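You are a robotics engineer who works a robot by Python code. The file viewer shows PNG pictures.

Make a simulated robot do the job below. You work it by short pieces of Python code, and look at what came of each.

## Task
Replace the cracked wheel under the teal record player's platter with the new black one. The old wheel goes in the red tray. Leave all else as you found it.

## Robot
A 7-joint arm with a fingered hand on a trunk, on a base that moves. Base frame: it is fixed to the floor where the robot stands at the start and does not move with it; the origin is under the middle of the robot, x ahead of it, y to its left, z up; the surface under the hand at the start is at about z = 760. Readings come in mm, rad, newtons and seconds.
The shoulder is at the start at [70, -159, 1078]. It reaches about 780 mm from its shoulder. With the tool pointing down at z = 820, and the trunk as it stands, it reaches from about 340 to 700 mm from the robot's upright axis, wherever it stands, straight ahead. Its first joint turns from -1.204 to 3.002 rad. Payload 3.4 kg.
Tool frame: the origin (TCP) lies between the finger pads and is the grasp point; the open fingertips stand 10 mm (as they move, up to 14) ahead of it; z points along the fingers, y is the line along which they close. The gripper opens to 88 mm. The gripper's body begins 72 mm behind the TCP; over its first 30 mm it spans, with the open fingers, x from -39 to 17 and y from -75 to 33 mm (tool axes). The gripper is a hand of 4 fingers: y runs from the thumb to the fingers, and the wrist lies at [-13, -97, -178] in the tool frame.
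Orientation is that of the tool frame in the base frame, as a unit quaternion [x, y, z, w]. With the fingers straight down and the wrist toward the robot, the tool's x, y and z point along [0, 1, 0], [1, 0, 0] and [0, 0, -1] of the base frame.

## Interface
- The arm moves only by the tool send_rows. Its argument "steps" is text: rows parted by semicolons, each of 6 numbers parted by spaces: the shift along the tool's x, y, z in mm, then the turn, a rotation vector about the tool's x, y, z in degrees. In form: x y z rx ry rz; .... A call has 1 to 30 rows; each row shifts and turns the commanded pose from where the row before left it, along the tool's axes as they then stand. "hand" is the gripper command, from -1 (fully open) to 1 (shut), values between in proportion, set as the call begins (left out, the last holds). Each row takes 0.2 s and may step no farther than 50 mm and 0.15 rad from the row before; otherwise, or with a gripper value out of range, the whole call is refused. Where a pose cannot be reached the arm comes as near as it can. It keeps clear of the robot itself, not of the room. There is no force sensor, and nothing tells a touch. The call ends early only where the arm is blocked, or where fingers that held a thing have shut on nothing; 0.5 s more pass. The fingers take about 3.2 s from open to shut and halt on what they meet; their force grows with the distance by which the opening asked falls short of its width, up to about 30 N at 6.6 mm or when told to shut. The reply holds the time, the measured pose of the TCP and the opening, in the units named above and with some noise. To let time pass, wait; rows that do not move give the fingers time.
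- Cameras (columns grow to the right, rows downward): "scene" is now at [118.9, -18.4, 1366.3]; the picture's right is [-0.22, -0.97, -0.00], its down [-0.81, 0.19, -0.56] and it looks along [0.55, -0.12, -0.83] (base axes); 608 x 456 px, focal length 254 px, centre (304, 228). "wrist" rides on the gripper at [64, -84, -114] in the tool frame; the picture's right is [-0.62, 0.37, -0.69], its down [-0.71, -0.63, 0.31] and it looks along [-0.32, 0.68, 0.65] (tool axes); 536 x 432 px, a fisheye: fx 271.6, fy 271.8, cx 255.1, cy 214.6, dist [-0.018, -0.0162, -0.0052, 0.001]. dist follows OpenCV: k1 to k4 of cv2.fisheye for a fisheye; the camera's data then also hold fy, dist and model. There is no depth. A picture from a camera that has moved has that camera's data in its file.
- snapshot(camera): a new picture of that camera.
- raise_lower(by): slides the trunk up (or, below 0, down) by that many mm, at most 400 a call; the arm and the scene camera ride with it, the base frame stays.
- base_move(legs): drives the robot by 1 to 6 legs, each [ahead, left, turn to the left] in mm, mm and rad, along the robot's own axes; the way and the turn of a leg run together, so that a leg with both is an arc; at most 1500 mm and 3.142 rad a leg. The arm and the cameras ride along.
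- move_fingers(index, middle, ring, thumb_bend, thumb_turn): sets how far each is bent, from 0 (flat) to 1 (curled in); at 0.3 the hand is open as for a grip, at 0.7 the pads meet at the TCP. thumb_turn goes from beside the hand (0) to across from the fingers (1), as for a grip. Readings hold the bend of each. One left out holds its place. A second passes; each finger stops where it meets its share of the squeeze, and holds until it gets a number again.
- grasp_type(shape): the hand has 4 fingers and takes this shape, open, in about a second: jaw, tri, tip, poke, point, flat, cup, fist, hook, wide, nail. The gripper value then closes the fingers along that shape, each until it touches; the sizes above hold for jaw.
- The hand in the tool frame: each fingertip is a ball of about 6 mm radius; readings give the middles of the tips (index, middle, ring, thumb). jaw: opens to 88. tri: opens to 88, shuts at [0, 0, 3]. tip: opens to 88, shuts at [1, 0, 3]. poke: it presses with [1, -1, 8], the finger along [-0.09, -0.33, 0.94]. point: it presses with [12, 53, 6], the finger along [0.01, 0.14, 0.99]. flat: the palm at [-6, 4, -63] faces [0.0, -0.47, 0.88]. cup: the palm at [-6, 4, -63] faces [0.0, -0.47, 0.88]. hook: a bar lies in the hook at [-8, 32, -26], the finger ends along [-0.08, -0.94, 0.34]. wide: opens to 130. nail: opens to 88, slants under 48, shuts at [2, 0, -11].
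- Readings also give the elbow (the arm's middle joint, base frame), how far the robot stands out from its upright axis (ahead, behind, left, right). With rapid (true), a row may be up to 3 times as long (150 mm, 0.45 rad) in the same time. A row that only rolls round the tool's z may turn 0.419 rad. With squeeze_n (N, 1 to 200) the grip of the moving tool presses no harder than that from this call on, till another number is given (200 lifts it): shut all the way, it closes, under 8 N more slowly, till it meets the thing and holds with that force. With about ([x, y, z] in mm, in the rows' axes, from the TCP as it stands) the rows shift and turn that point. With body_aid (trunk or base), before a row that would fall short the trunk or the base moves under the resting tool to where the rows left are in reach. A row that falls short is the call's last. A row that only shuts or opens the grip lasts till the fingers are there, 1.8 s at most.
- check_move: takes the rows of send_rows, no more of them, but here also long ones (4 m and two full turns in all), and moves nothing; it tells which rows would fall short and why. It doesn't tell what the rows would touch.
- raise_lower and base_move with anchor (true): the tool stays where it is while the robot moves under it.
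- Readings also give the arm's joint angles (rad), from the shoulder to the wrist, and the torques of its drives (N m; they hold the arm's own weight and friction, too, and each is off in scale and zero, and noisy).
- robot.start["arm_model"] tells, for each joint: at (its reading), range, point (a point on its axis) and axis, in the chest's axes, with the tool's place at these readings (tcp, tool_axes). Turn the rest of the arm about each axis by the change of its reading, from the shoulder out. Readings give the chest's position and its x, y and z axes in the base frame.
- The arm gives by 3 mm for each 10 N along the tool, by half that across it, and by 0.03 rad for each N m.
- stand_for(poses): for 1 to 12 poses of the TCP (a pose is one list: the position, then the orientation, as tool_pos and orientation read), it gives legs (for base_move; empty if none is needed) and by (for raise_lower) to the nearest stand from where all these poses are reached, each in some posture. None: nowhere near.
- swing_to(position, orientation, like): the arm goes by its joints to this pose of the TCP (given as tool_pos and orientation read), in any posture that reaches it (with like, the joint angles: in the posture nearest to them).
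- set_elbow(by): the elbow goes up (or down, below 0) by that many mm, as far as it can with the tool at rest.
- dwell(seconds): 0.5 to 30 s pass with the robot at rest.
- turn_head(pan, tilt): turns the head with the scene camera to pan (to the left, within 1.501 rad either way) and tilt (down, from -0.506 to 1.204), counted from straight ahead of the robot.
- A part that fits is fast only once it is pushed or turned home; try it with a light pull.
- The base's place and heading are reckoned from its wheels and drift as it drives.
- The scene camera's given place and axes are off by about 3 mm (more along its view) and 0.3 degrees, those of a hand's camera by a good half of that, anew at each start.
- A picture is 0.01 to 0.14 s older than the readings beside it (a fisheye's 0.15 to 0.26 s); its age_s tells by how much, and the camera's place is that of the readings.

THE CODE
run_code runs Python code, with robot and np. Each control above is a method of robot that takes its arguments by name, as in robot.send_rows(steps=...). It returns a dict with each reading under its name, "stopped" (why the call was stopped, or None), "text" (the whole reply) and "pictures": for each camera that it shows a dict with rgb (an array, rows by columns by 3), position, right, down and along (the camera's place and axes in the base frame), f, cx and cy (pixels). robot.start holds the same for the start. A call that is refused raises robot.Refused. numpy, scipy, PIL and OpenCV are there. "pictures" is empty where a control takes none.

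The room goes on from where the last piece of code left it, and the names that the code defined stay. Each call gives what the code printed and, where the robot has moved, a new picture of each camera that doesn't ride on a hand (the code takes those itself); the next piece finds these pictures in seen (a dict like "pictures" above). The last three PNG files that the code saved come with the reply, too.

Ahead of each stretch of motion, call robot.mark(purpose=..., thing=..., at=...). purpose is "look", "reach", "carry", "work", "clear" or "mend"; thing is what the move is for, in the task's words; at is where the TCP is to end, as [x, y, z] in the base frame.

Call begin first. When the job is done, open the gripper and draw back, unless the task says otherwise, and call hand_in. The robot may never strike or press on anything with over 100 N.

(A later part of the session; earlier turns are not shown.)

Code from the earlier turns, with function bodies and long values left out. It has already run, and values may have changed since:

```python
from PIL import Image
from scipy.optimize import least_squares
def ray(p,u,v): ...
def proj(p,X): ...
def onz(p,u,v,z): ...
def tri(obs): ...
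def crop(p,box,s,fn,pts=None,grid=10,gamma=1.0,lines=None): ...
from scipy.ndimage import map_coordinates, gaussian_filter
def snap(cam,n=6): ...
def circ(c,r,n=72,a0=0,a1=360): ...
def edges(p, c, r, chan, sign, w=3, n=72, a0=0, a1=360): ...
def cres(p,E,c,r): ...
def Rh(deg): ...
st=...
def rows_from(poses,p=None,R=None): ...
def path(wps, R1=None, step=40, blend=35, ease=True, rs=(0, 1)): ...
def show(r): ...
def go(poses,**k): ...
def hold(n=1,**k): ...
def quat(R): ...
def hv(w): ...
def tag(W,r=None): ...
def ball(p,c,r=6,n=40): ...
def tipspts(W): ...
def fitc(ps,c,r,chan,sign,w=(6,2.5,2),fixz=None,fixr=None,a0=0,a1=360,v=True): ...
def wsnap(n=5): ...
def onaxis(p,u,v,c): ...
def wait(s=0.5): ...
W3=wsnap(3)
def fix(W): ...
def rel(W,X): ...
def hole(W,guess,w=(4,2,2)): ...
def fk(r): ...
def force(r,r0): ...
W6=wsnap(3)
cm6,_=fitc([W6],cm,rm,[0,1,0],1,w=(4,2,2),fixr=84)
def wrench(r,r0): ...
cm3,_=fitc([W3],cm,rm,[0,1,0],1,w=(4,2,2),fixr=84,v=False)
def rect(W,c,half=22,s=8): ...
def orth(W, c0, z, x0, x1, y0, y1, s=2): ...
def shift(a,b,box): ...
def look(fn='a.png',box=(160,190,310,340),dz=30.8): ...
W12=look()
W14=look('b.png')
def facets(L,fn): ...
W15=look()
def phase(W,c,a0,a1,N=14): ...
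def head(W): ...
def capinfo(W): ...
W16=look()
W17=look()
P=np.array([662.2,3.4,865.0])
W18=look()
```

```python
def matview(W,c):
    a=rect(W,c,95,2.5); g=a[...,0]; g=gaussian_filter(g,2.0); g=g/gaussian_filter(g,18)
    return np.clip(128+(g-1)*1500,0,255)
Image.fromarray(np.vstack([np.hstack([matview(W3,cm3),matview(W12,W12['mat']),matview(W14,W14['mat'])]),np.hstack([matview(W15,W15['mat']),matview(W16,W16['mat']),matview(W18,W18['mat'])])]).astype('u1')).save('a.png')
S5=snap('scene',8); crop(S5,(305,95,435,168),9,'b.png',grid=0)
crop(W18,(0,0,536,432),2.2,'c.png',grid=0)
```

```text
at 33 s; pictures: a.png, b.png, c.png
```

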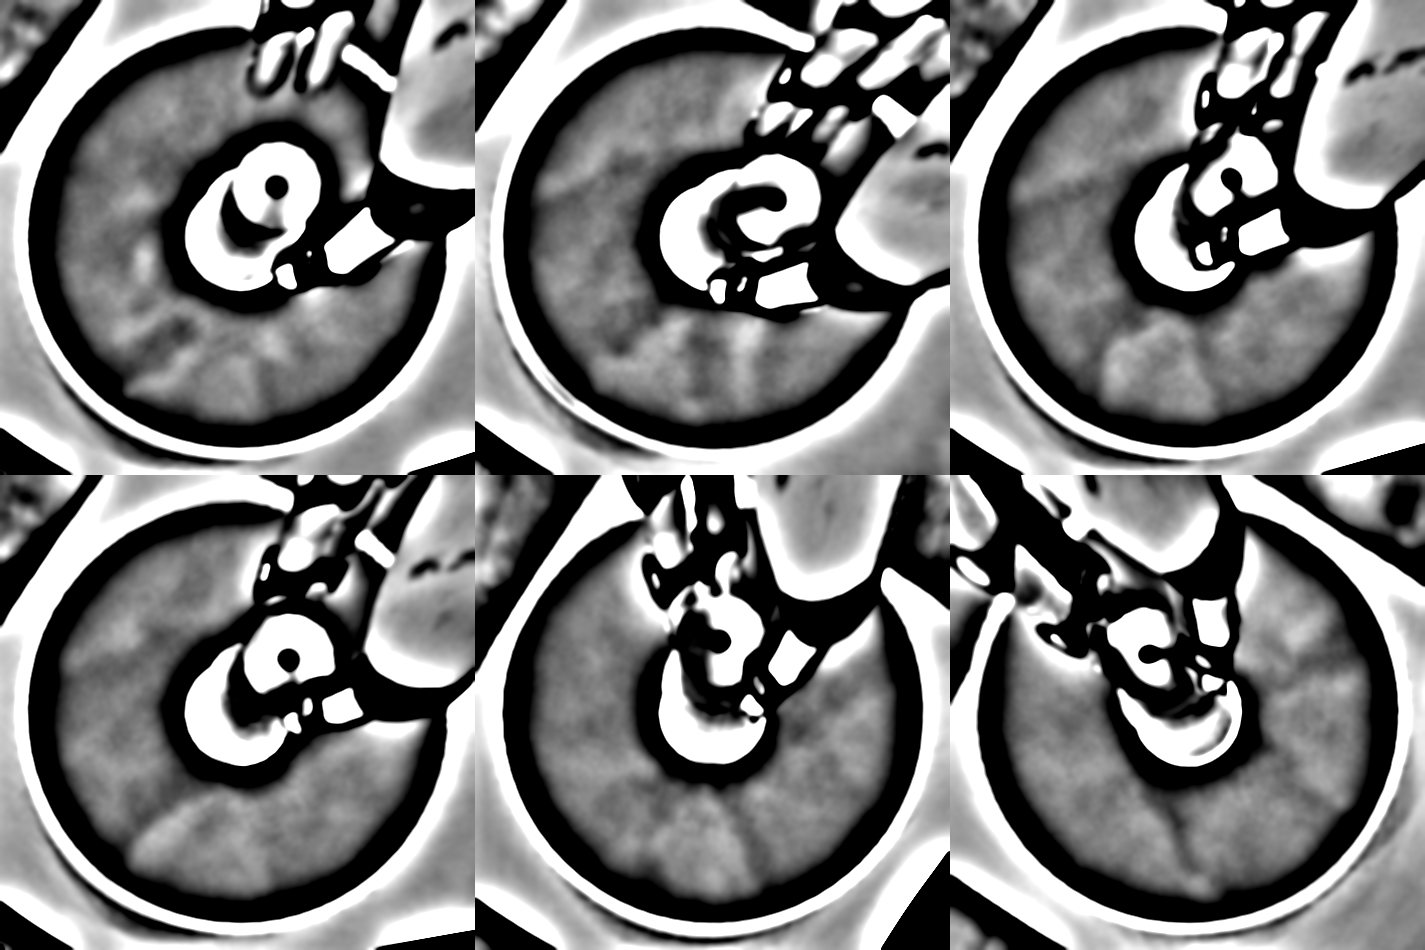

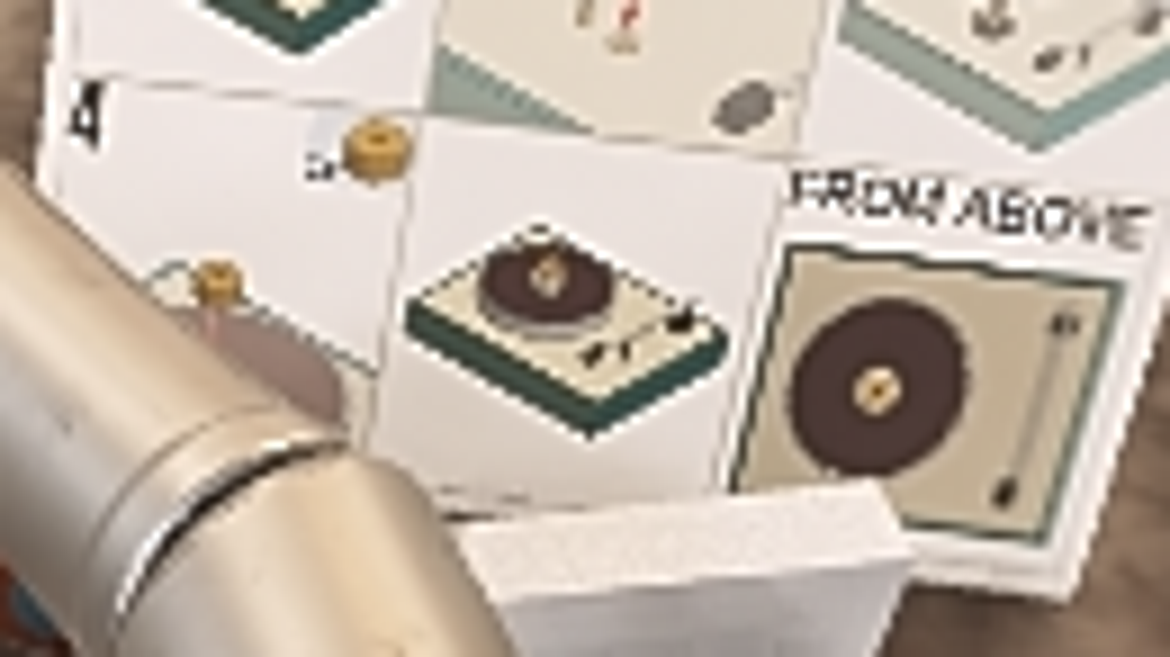

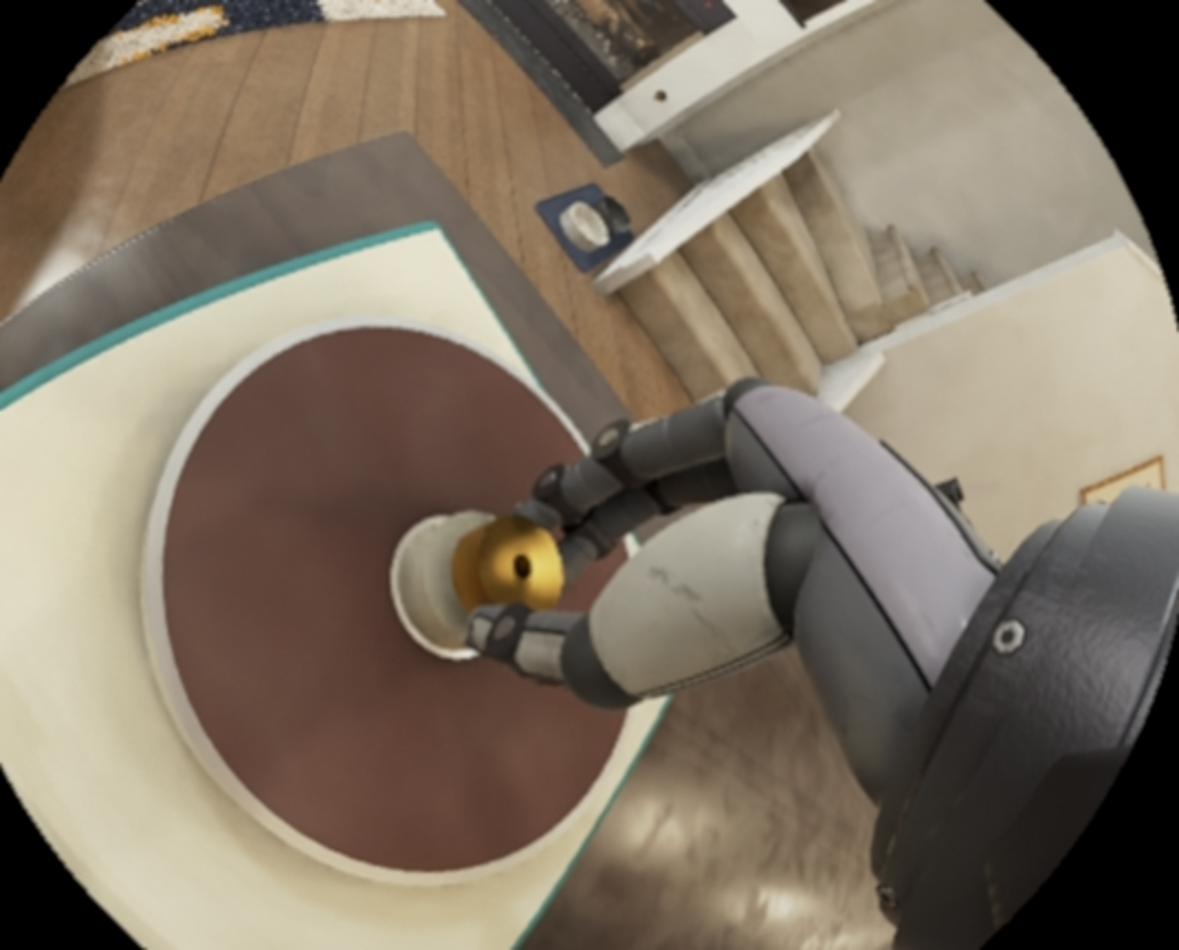

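```python
robot.mark(purpose='work',thing='brass cap: pull it off the spindle',at=[662,4,872])
r=go([((662.4,3.3,868.5),Rh(68)),((662.6,3.2,872),Rh(67)),((662.6,3.2,872),Rh(67))],hand=1,squeeze_n=20)
W19=look();capinfo(W19)
```

```text
t 33.7 stopped None | pos [664.4, 2.9, 864.3] cmd [662.6   3.2 872. ] | rot err [-0.22  0.05 -0.07] | w 13.6
  tips [[5.7, 16.4, 4.1], [-7.3, 12.3, 2.5], [-21.2, -3.8, -56.1], [-0.8, -16.7, 2.5]] bend [0.6, 0.65, 1.0, 0.62, 1.0]
  q [1.529, 0.122, 1.511, 0.478, -1.021, -1.084, -0.96] tau [24.25, -2.21, 7.24, 0.01, 1.66, -0.04, 0.25] chest [5.6, -0.6, 1076.7]
fit [660.58   4.36 834.29] 84 med res 0.18 66
rel [ 4.11  0.04 30.  ] base [ -3.82   1.46 -30.01] wrench [-5.29  2.82 14.69  0.03]
head 67.0 phase (np.float64(3.1), np.float64(0.094), np.float64(0.056)) top [-0.09  0.14 31.25]
at 34 s; pictures: scene, a.png
```

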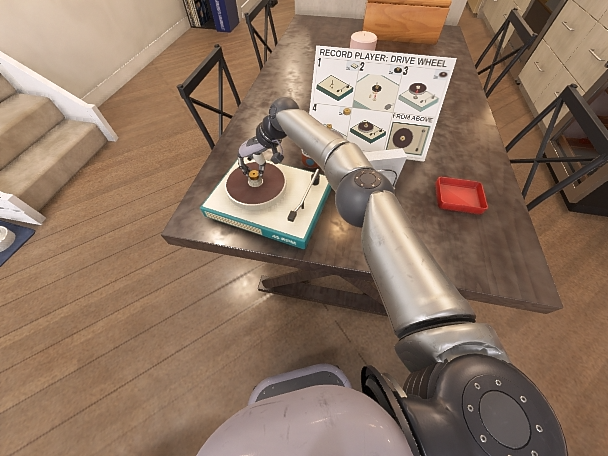

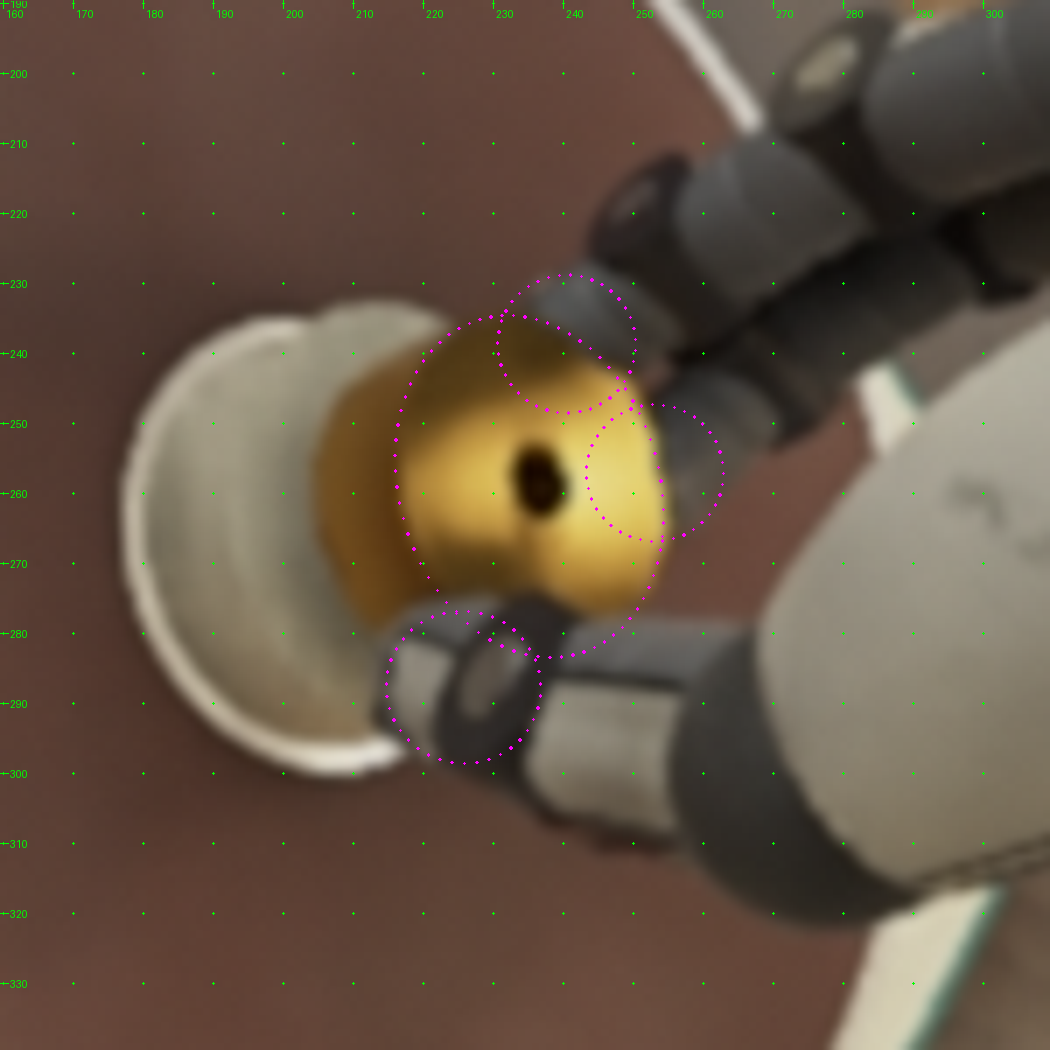

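```python
wait(1.0)
W20=look();capinfo(W20)
def tiltfit(W,c,r=84):
    E=edges(W,c,r,[0,1,0],1,w=2.5,n=120); D=np.array([ray(W,u,v) for u,v,g in E])
    def res(x):
        n=np.array([x[3],x[4],1.]);t=((x[:3]-W['position'])@n)/(D@n); return np.linalg.norm(W['position']+t[:,None]*D-x[:3],axis=1)-r
    o=least_squares(res,[*c,0,0],loss='cauchy',f_scale=0.2,x_scale=[1,1,1,.01,.01]); return o.x[:3],np.degrees(o.x[3:]),np.median(abs(o.fun)).round(2)
for W,c in ((W3,cm3),(W6,cm6),(W12,W12['mat']),(W15,W15['mat']),(W18,W18['mat']),(W19,W19['mat']),(W20,W20['mat'])): print(tiltfit(W,c))
```

```text
t 34.7 stopped None | pos [664.4, 2.9, 864.3] cmd [662.6   3.2 872. ] | rot err [-0.22  0.05 -0.07] | w 13.7
  tips [[5.7, 16.4, 4.1], [-7.3, 12.3, 2.5], [-21.2, -3.8, -56.1], [-0.8, -16.7, 2.5]] bend [0.6, 0.64, 1.0, 0.62, 1.0]
  q [1.529, 0.12, 1.511, 0.478, -1.023, -1.084, -0.96] tau [23.94, -1.71, 7.46, 0.5, 1.68, 0.09, 0.27] chest [5.5, -0.7, 1076.8]
fit [660.62   4.48 834.31] 84 med res 0.11 70
rel [ 4.11  0.18 29.99] base [ -3.78   1.58 -29.99] wrench [-4.75  3.61 14.17  0.01]
head 67.0 phase (np.float64(3.3), np.float64(0.124), np.float64(0.057)) top [-0.04  0.06 31.12]
(array([660.26,   4.61, 834.3 ]), array([ 0.03, -0.23]), np.float64(0.07))
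(array([661.11,   4.1 , 833.45]), array([-0.08, -0.16]), np.float64(0.09))
(array([660.7 ,   6.65, 833.29]), array([ 0.24, -0.37]), np.float64(0.06))
(array([660.85,   0.54, 834.66]), array([ 0.27, -0.3 ]), np.float64(0.06))
(array([661.05,   5.8 , 834.19]), array([0.14, 0.14]), np.float64(0.07))
(array([660.54,   4.38, 834.53]), array([0.43, 0.34]), np.float64(0.06))
(array([660.64,   4.48, 834.5 ]), array([0.25, 0.18]), np.float64(0.07))
at 35 s; pictures: scene, a.png
```

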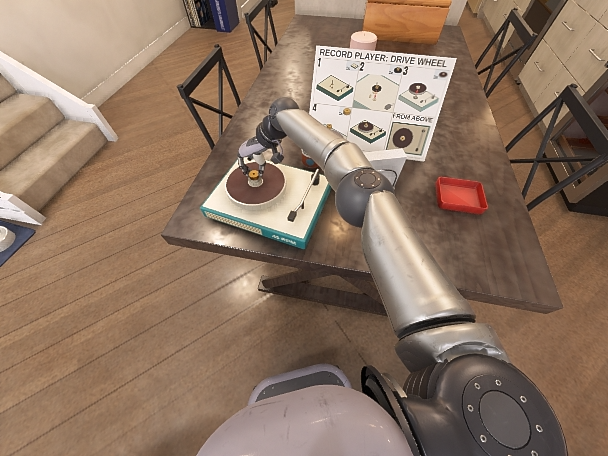

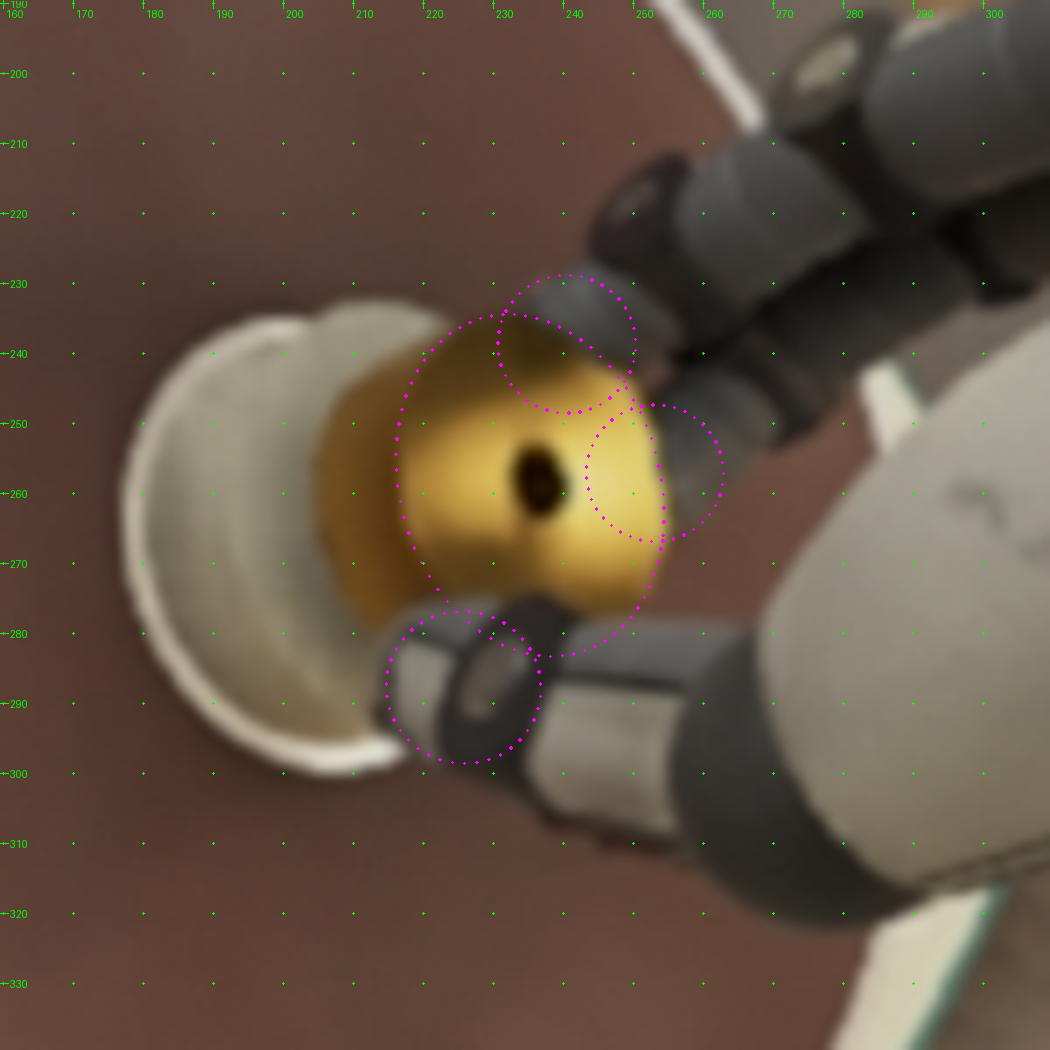

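```python
robot.mark(purpose='work',thing='brass cap: new grip to turn it further',at=[660,5,860])
r=go([((661.8,3.4,867),Rh(67)),((661.0,3.6,862.5),Rh(67))])
r=hold(1,hand=hv(38))
r=go(path([(659.4,3.0,858.3)],Rh(-45))+[((659.4,3.0,858.3),Rh(-45))])
W21=look();capinfo(W21)
```

```text
t 35.4 stopped None | pos [664.6, 5.1, 862.2] cmd [661.    3.6 862.5] | rot err [ 0.04 -0.36 -0.07] | w 14.4
  tips [[5.7, 16.4, 4.1], [-7.3, 12.3, 2.5], [-21.2, -3.8, -56.1], [0.1, -16.4, 1.5]] bend [0.6, 0.65, 1.0, 0.61, 1.0]
  q [1.524, 0.131, 1.508, 0.494, -1.019, -1.068, -0.96] tau [15.51, -1.74, 4.0, 1.5, 1.0, -1.26, 0.22] chest [2.8, -0.3, 1076.4]
t 36.8 stopped None | pos [660.0, 4.2, 863.4] cmd [661.    3.6 862.5] | rot err [ 0.11 -0.02 -0.07] | w 37.6
  tips [[6.7, 24.8, 3.1], [-6.7, 25.8, 4.2], [-20.7, -6.1, -47.2], [1.0, -25.6, 3.5]] bend [0.52, 0.52, 0.96, 0.53, 1.0]
  q [1.524, 0.127, 1.508, 0.49, -1.016, -1.077, -0.96] tau [14.98, -1.34, 3.66, -0.52, 0.31, 0.05, -0.04] chest [2.0, -0.2, 1078.0]
t 40.5 stopped None | pos [659.6, 4.3, 858.2] cmd [659.4   3.  858.3] | rot err [0.17 0.19 0.18] | w 37.6
  tips [[6.7, 24.8, 3.1], [-7.6, 25.2, 4.3], [-20.7, -6.1, -47.2], [1.0, -25.6, 3.5]] bend [0.52, 0.52, 0.95, 0.53, 1.0]
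  q [1.723, -0.141, 0.908, 0.677, -1.593, -1.279, 1.651] tau [14.1, -0.65, 2.51, -3.49, -0.39, -0.16, 0.04] chest [2.0, 0.3, 1077.9]
fit [659.85   5.48 832.77] 84 med res 0.08 70
rel [ 0.98 -0.6  25.43] base [  0.25   1.18 -25.43] wrench [ 1.97 -3.14 -3.18 -0.14]
head -44.8 phase (np.float64(0.1), np.float64(0.058), np.float64(0.064)) top [ 0.32  0.05 30.82]
at 40 s; pictures: scene, a.png
```

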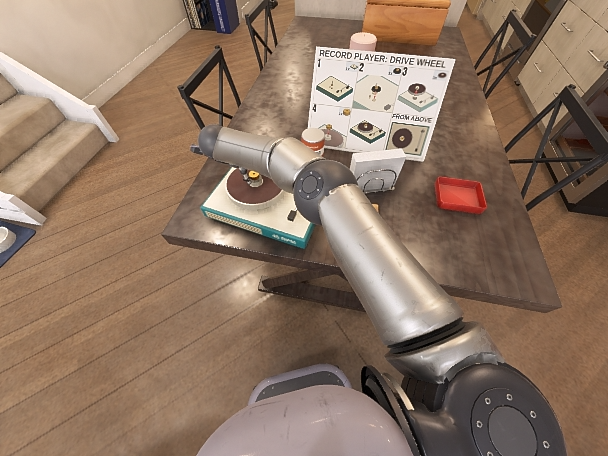

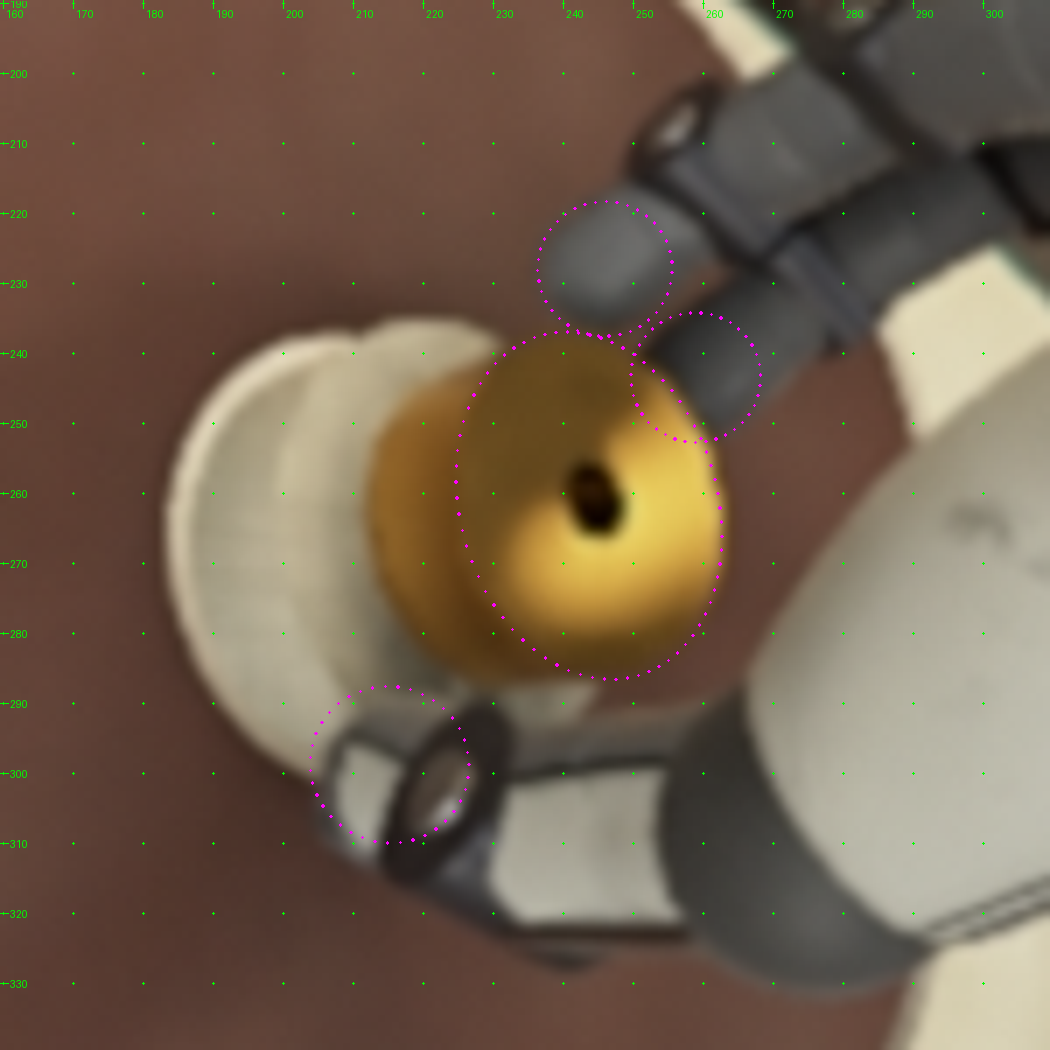

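```python
r45=st['r']
robot.mark(purpose='work',thing='brass cap: pull it off with a turn',at=[660,5,868])
P=np.array([659.8,3.9,859.3])
r=go([(P,Rh(-45))]*3,hand=1,squeeze_n=14)
W22=look('b.png');capinfo(W22)
r=go([(P+[0,0,2.5],Rh(-41)),(P+[0,0,5],Rh(-35)),(P+[0,0,6],Rh(-30)),(P+[0,0,6],Rh(-30))])
W23=look();capinfo(W23)
```

```text
t 41.6 stopped None | pos [660.5, 4.3, 860.3] cmd [659.8   3.9 859.3] | rot err [0.06 0.15 0.18] | w 20.3
  tips [[8.1, 16.6, 3.4], [-7.7, 16.1, 2.5], [-20.7, -5.7, -47.4], [0.5, -17.3, 2.8]] bend [0.61, 0.61, 0.96, 0.61, 1.0]
  q [1.721, -0.147, 0.908, 0.668, -1.592, -1.281, 1.648] tau [14.37, -0.62, 2.96, -3.0, -0.43, -0.08, 0.03] chest [2.2, 0.1, 1077.9]
fit [660.38   4.49 834.5 ] 84 med res 0.15 70
rel [ 0.04 -0.12 25.8 ] base [ -0.12   0.19 -25.8 ] wrench [ 1.7  -2.52 -2.59 -0.09]
head -44.8 phase (np.float64(5.8), np.float64(0.069), np.float64(0.051)) top [ 0.45  0.06 30.81]
t 42.8 stopped None | pos [660.2, 5.3, 861.0] cmd [659.8   3.9 865.3] | rot err [-0.3  -0.17  0.  ] | w 18.1
  tips [[7.2, 14.6, 2.9], [-7.8, 14.9, 3.9], [-21.2, -3.6, -55.2], [1.4, -16.7, 3.1]] bend [0.61, 0.61, 1.0, 0.61, 1.0]
  q [1.787, -0.007, 0.955, 0.925, -1.695, -1.143, 1.557] tau [21.91, 0.76, 5.85, -5.32, -1.37, 0.08, -0.01] chest [3.1, 0.0, 1075.2]
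fit [660.4    4.94 833.95] 84 med res 0.11 71
rel [-0.2   0.26 27.05] base [  0.2   -0.36 -27.05] wrench [ 0.46 -1.57 11.11  0.03]
head -30.1 phase (np.float64(14.8), np.float64(0.07), np.float64(0.06)) top [-0.08 -0.03 30.84]
at 43 s; pictures: scene, b.png, a.png
```

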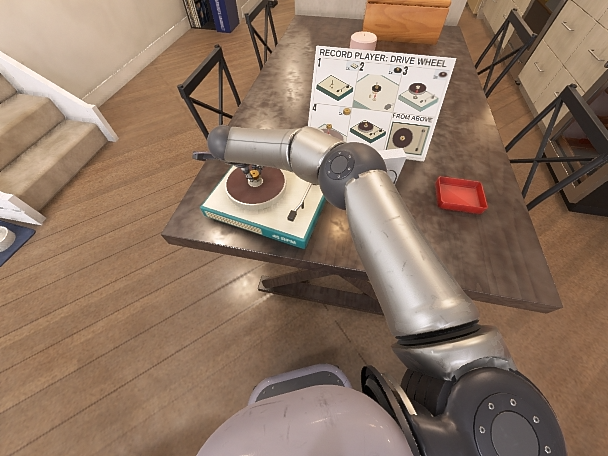

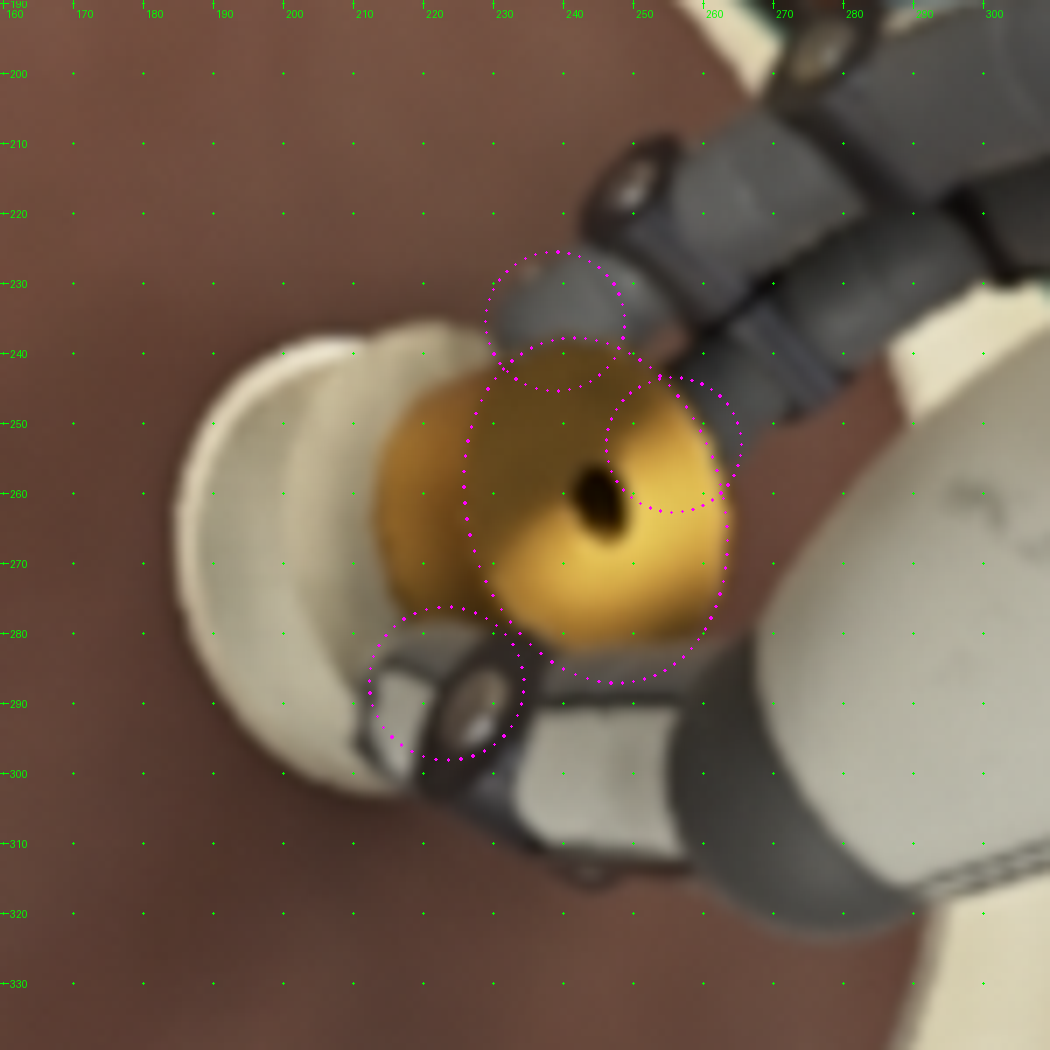

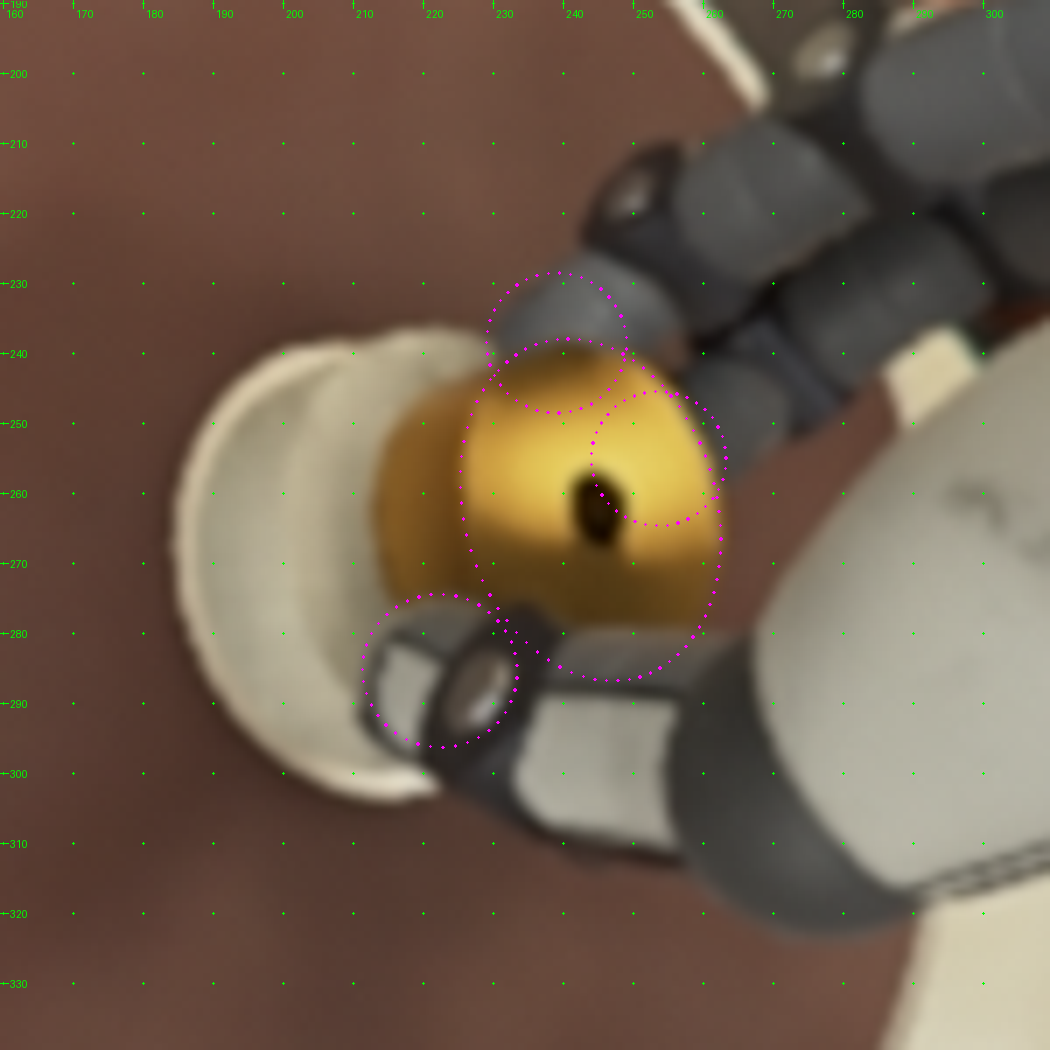

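```python
for dz,h in ((9,-20),(12,-10),(15,0)):
    p0=st['p'];h0=h-10;q=np.array([659.7,4.0,859.3+dz])
    r=go([((p0+q)/2,Rh(h0+5)),(q,Rh(h)),(q,Rh(h))],hand=1,squeeze_n=19)
    W24=look()
    try: capinfo(W24)
    except Exception as e: print(e)
    if r['stopped'] or rel(W24,W24['mat'])[2]>29.5: break
```

```text
t 43.6 stopped None | pos [660.3, 6.0, 863.0] cmd [659.7   4.  868.3] | rot err [ 0.12  0.23 -0.36] | w 15.5
  tips [[7.9, 13.7, 2.4], [-7.8, 14.9, 3.9], [-21.4, -3.2, -54.9], [0.2, -16.5, 3.4]] bend [0.62, 0.61, 1.0, 0.61, 1.0]
  q [1.815, 0.059, 0.955, 1.018, -1.707, -1.037, 1.443] tau [24.1, 1.08, 7.7, -6.25, -1.62, 0.37, 0.04] chest [3.6, -0.1, 1075.2]
fit [660.05   5.23 834.67] 84 med res 0.18 69
rel [-0.82  0.1  28.33] base [ -0.25  -0.77 -28.33] wrench [ 0.44 -0.98 15.88  0.02]
head -20.4 phase (np.float64(0.1), np.float64(0.139), np.float64(0.072)) top [ 0.07  0.04 31.13]
t 44.4 stopped None | pos [661.5, 6.1, 865.4] cmd [659.7   4.  871.3] | rot err [ 0.    0.   -0.07] | w 15.2
  tips [[7.9, 13.7, 2.4], [-7.8, 14.9, 3.9], [-21.4, -3.2, -54.9], [0.2, -16.5, 3.4]] bend [0.62, 0.61, 1.0, 0.61, 1.0]
  q [1.836, 0.124, 0.958, 1.096, -1.716, -0.925, 1.304] tau [24.8, 2.17, 8.27, -6.77, -1.62, 0.32, 0.01] chest [4.3, -0.2, 1076.4]
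fit [661.66   5.01 834.39] 84 med res 0.16 70
rel [-1.1   0.28 31.01] base [  0.16  -1.09 -31.01] wrench [-0.15 -2.4  17.63 -0.  ]
head -10.0 phase (np.float64(13.0), np.float64(0.174), np.float64(0.059)) top [-0.04 -0.04 30.93]
at 44 s; pictures: scene, a.png
```

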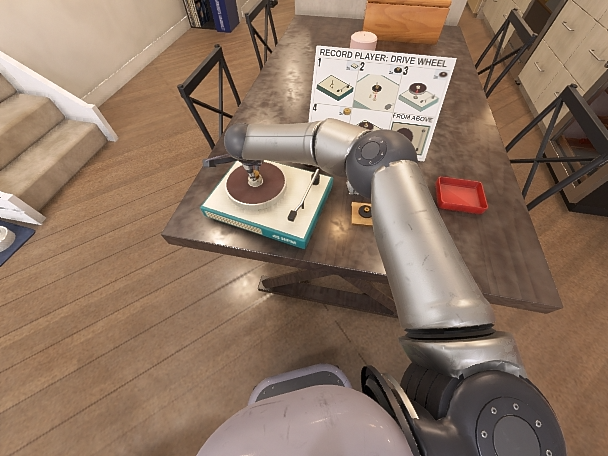

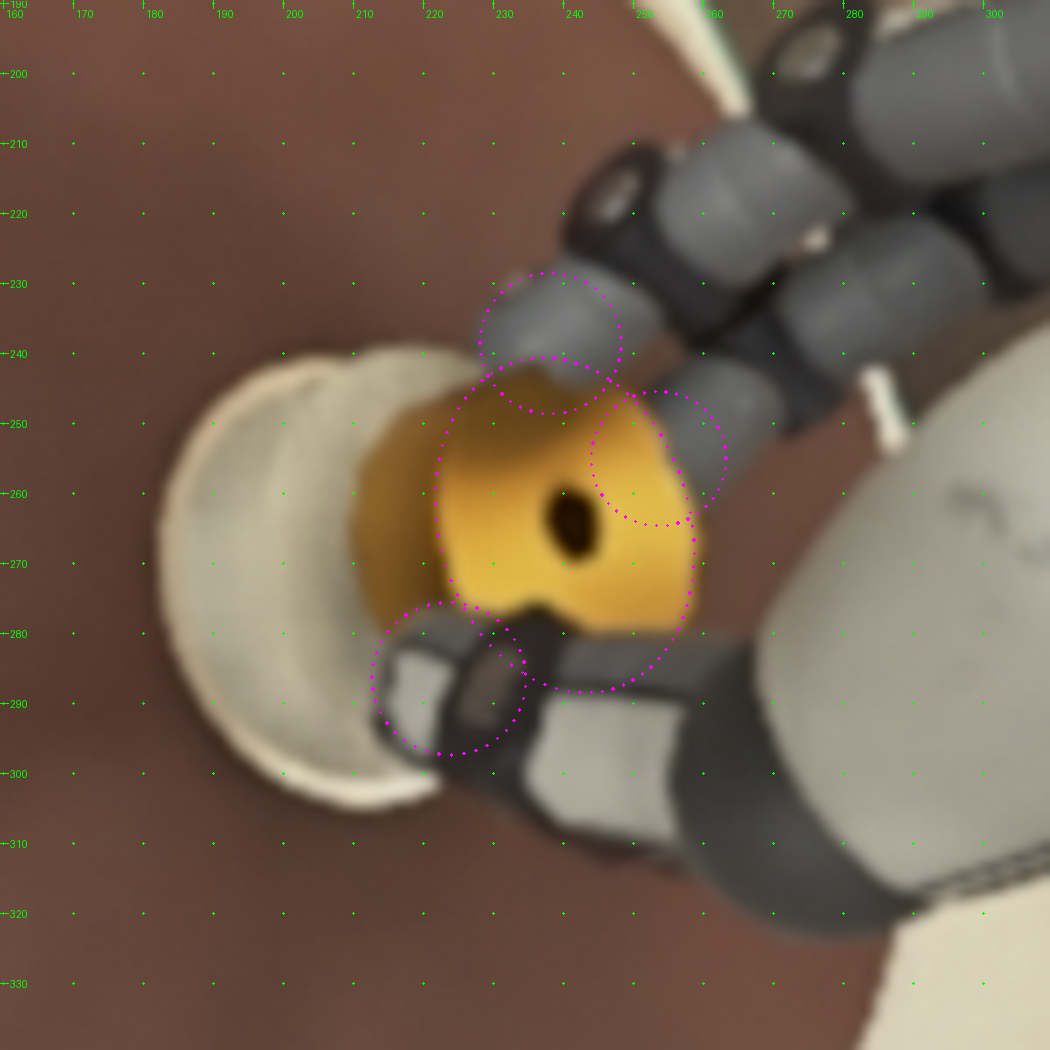

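```python
robot.mark(purpose='work',thing='brass cap: turn it on to a half turn',at=[660,5,865])
q=np.array([659.8,4.0,867.3]);q2=np.array([660.8,3.9,867.3])
r=go([((659.7,4,869),Rh(-9)),(q,Rh(-5))]+[(q+(q2-q)*(a+5)/60,Rh(a)) for a in (3,11,19,27,35,43,50,55,55)])
W25=look();capinfo(W25)
```

```text
t 47.1 stopped None | pos [661.6, 5.6, 865.4] cmd [660.8   3.9 867.3] | rot err [-0.03 -0.11 -0.17] | w 15.3
  tips [[7.9, 13.7, 2.4], [-7.8, 14.9, 3.9], [-21.4, -3.2, -54.9], [1.4, -16.7, 3.5]] bend [0.62, 0.62, 1.0, 0.61, 1.0]
  q [1.573, 0.258, 1.414, 0.792, -1.131, -0.887, -0.564] tau [22.58, 1.58, 8.24, -3.69, -0.18, 1.87, -0.19] chest [1.6, -0.7, 1077.9]
fit [662.05   5.22 833.66] 84 med res 0.1 68
rel [-0.65 -0.   31.74] base [  0.45  -0.38 -31.74] wrench [ 5.29 -0.15 10.71  0.16]
head 54.9 phase (np.float64(22.4), np.float64(0.127), np.float64(0.093)) top [-0.03  0.09 31.29]
at 47 s; pictures: scene, a.png
```

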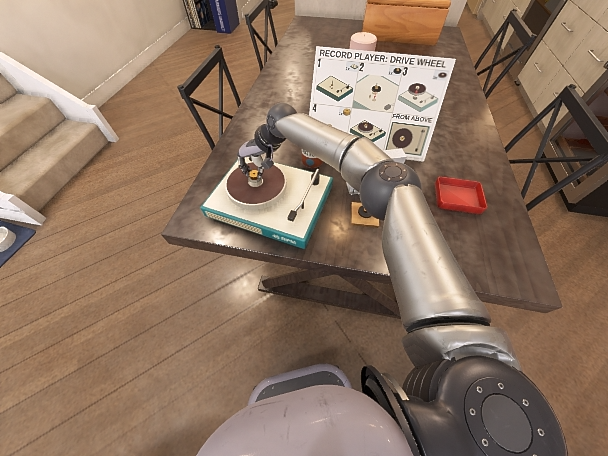

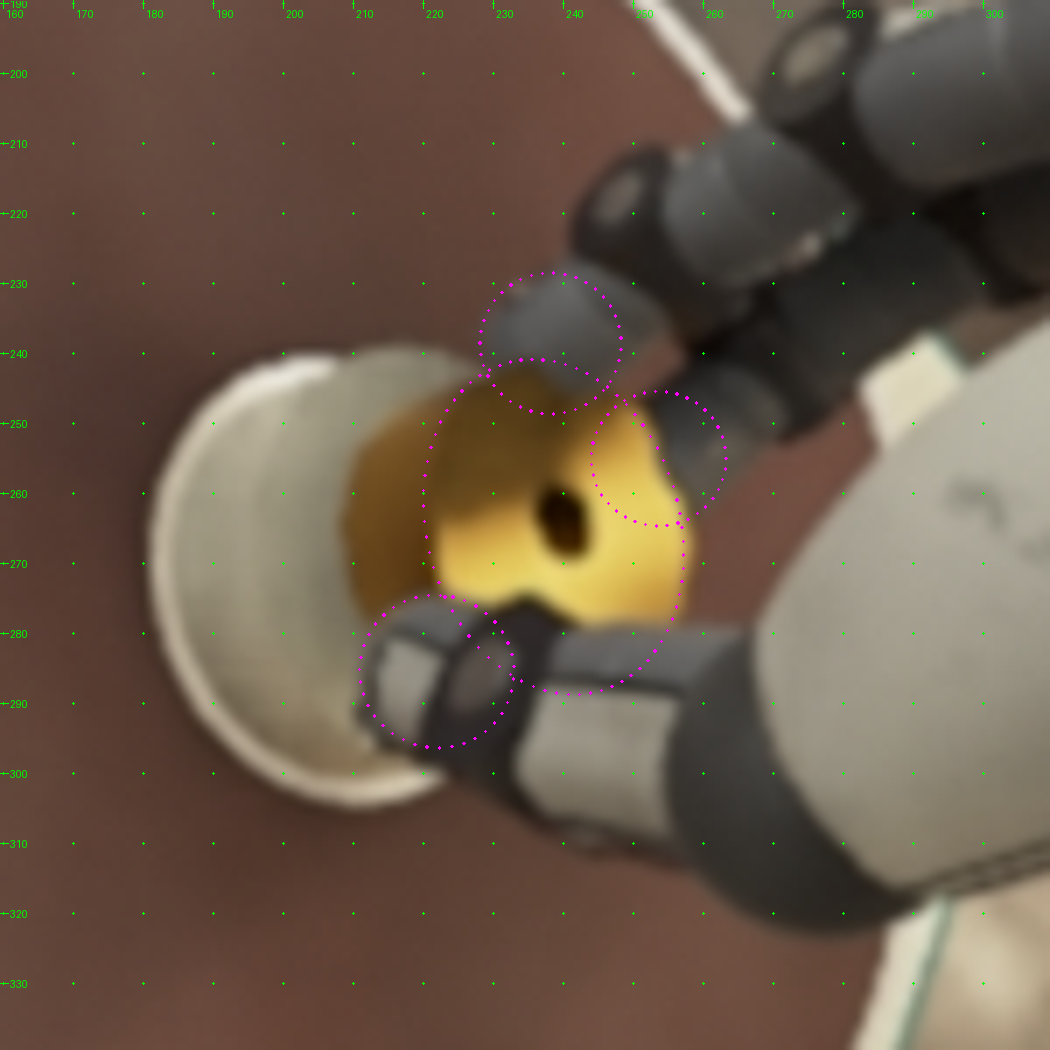

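```python
robot.mark(purpose='mend',thing='brass cap: change to a nail grip under its edge',at=[660,5,862])
r=go([((660.8,3.9,863.5),Rh(55))])
r=robot.grasp_type(shape='nail'); st['r']=r; show(r)
r=go(path([(660,4.2,862)],Rh(0))+[((660,4.2,862),Rh(0))],hand=hv(36),squeeze_n=200)
wait()
W26=look()
```

```text
t 47.6 stopped None | pos [660.0, 4.7, 865.9] cmd [660.8   3.9 863.5] | rot err [ 0.    0.   -0.17] | w 15.2
  tips [[7.9, 13.7, 2.4], [-7.8, 14.9, 3.9], [-21.4, -3.2, -54.9], [-0.4, -17.2, 3.3]] bend [0.62, 0.61, 1.0, 0.61, 1.0]
  q [1.569, 0.257, 1.414, 0.785, -1.127, -0.885, -0.571] tau [19.85, 2.28, 6.73, -3.97, -0.53, 1.71, -0.26] chest [0.1, -0.2, 1076.9]
t 48.5 stopped None | pos [661.2, 2.0, 865.6] cmd [660.8   3.9 863.5] | rot err [ 0.07 -0.14 -0.28] | w 80.5
  tips [[1.0, 47.0, 2.8], [-6.9, -4.0, -35.7], [-21.5, -5.9, -48.0], [-0.2, -46.3, 2.0]] bend [0.32, 0.91, 0.96, 0.33, 0.98]
  q [1.571, 0.255, 1.415, 0.778, -1.126, -0.887, -0.576] tau [14.8, -1.3, 4.6, -1.12, 0.21, 0.19, -0.05] chest [1.1, -0.9, 1077.6]
t 50.9 stopped None | pos [659.7, 2.7, 862.7] cmd [660.    4.2 862. ] | rot err [ 0.08 -0.08  0.16] | w 36.6
  tips [[0.8, 23.5, -9.9], [-6.8, -3.0, -41.2], [-20.7, -6.2, -46.1], [1.4, -24.7, -12.1]] bend [0.62, 0.93, 0.95, 0.41, 1.0]
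  q [1.834, 0.169, 0.951, 1.117, -1.674, -0.803, 1.11] tau [14.48, -0.86, 4.86, -3.02, -0.22, 0.07, 0.04] chest [1.1, -1.3, 1075.8]
t 51.4 stopped None | pos [660.4, 4.9, 863.1] cmd [660.    4.2 862. ] | rot err [ 0.08 -0.08  0.16] | w 36.6
  tips [[0.8, 23.5, -9.9], [-6.8, -3.0, -41.2], [-20.7, -6.2, -46.1], [1.4, -24.7, -12.1]] bend [0.62, 0.93, 0.95, 0.41, 1.0]
  q [1.833, 0.168, 0.953, 1.114, -1.672, -0.805, 1.108] tau [14.06, -0.9, 4.94, -2.92, -0.28, 0.17, -0.05] chest [1.1, -1.4, 1075.8]
fit [660.59   5.09 833.87] 84 med res 0.1 69
rel [ 0.18  0.15 29.23] base [  0.19   0.19 -29.23] wrench [ 0.87  0.15 -0.77 -0.  ]
at 51 s; pictures: scene, a.png
```

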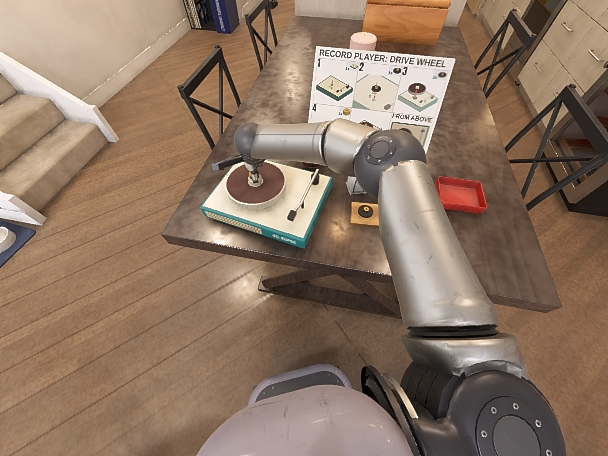

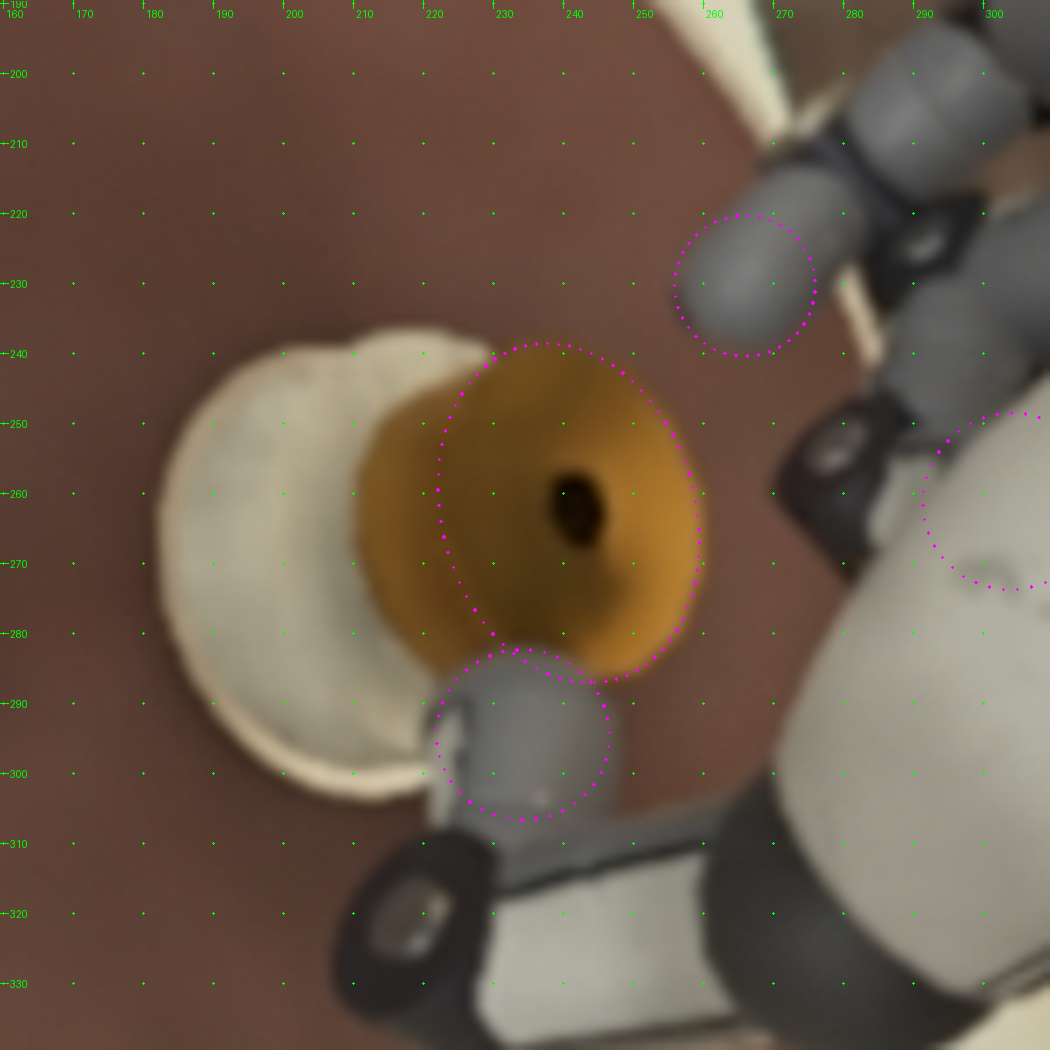

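```python
r_free=st['r']
robot.mark(purpose='reach',thing='brass cap: nails beside its lower edge',at=[660.6,4,848])
r=go([((660.5,3.4,860),Rh(0)),((660.6,3.3,856),Rh(0)),((660.6,3.3,851),Rh(0)),((660.6,3.3,848.0),Rh(0)),((660.6,3.3,846.5),Rh(0)),((660.6,3.3,846.5),Rh(0))],hand=hv(30))
W27=look()
```

```text
t 52.7 stopped None | pos [660.8, 4.4, 847.7] cmd [660.6   3.3 846.5] | rot err [ 0.08 -0.08  0.16] | w 30.7
  tips [[1.1, 20.6, -10.1], [-6.8, -3.0, -41.2], [-20.8, -4.8, -47.0], [0.8, -22.1, -11.4]] bend [0.66, 0.93, 0.95, 0.47, 1.0]
  q [1.808, 0.157, 0.932, 1.101, -1.688, -0.778, 1.127] tau [14.49, -0.95, 4.3, -2.53, -0.35, 0.21, 0.06] chest [1.1, -1.4, 1075.8]
fit [660.41   4.92 833.06] 84 med res 0.1 68
rel [ 0.5  -0.41 14.64] base [ -0.39   0.52 -14.64] wrench [ 1.14  0.26 -1.31 -0.08]
at 53 s; pictures: scene, a.png
```

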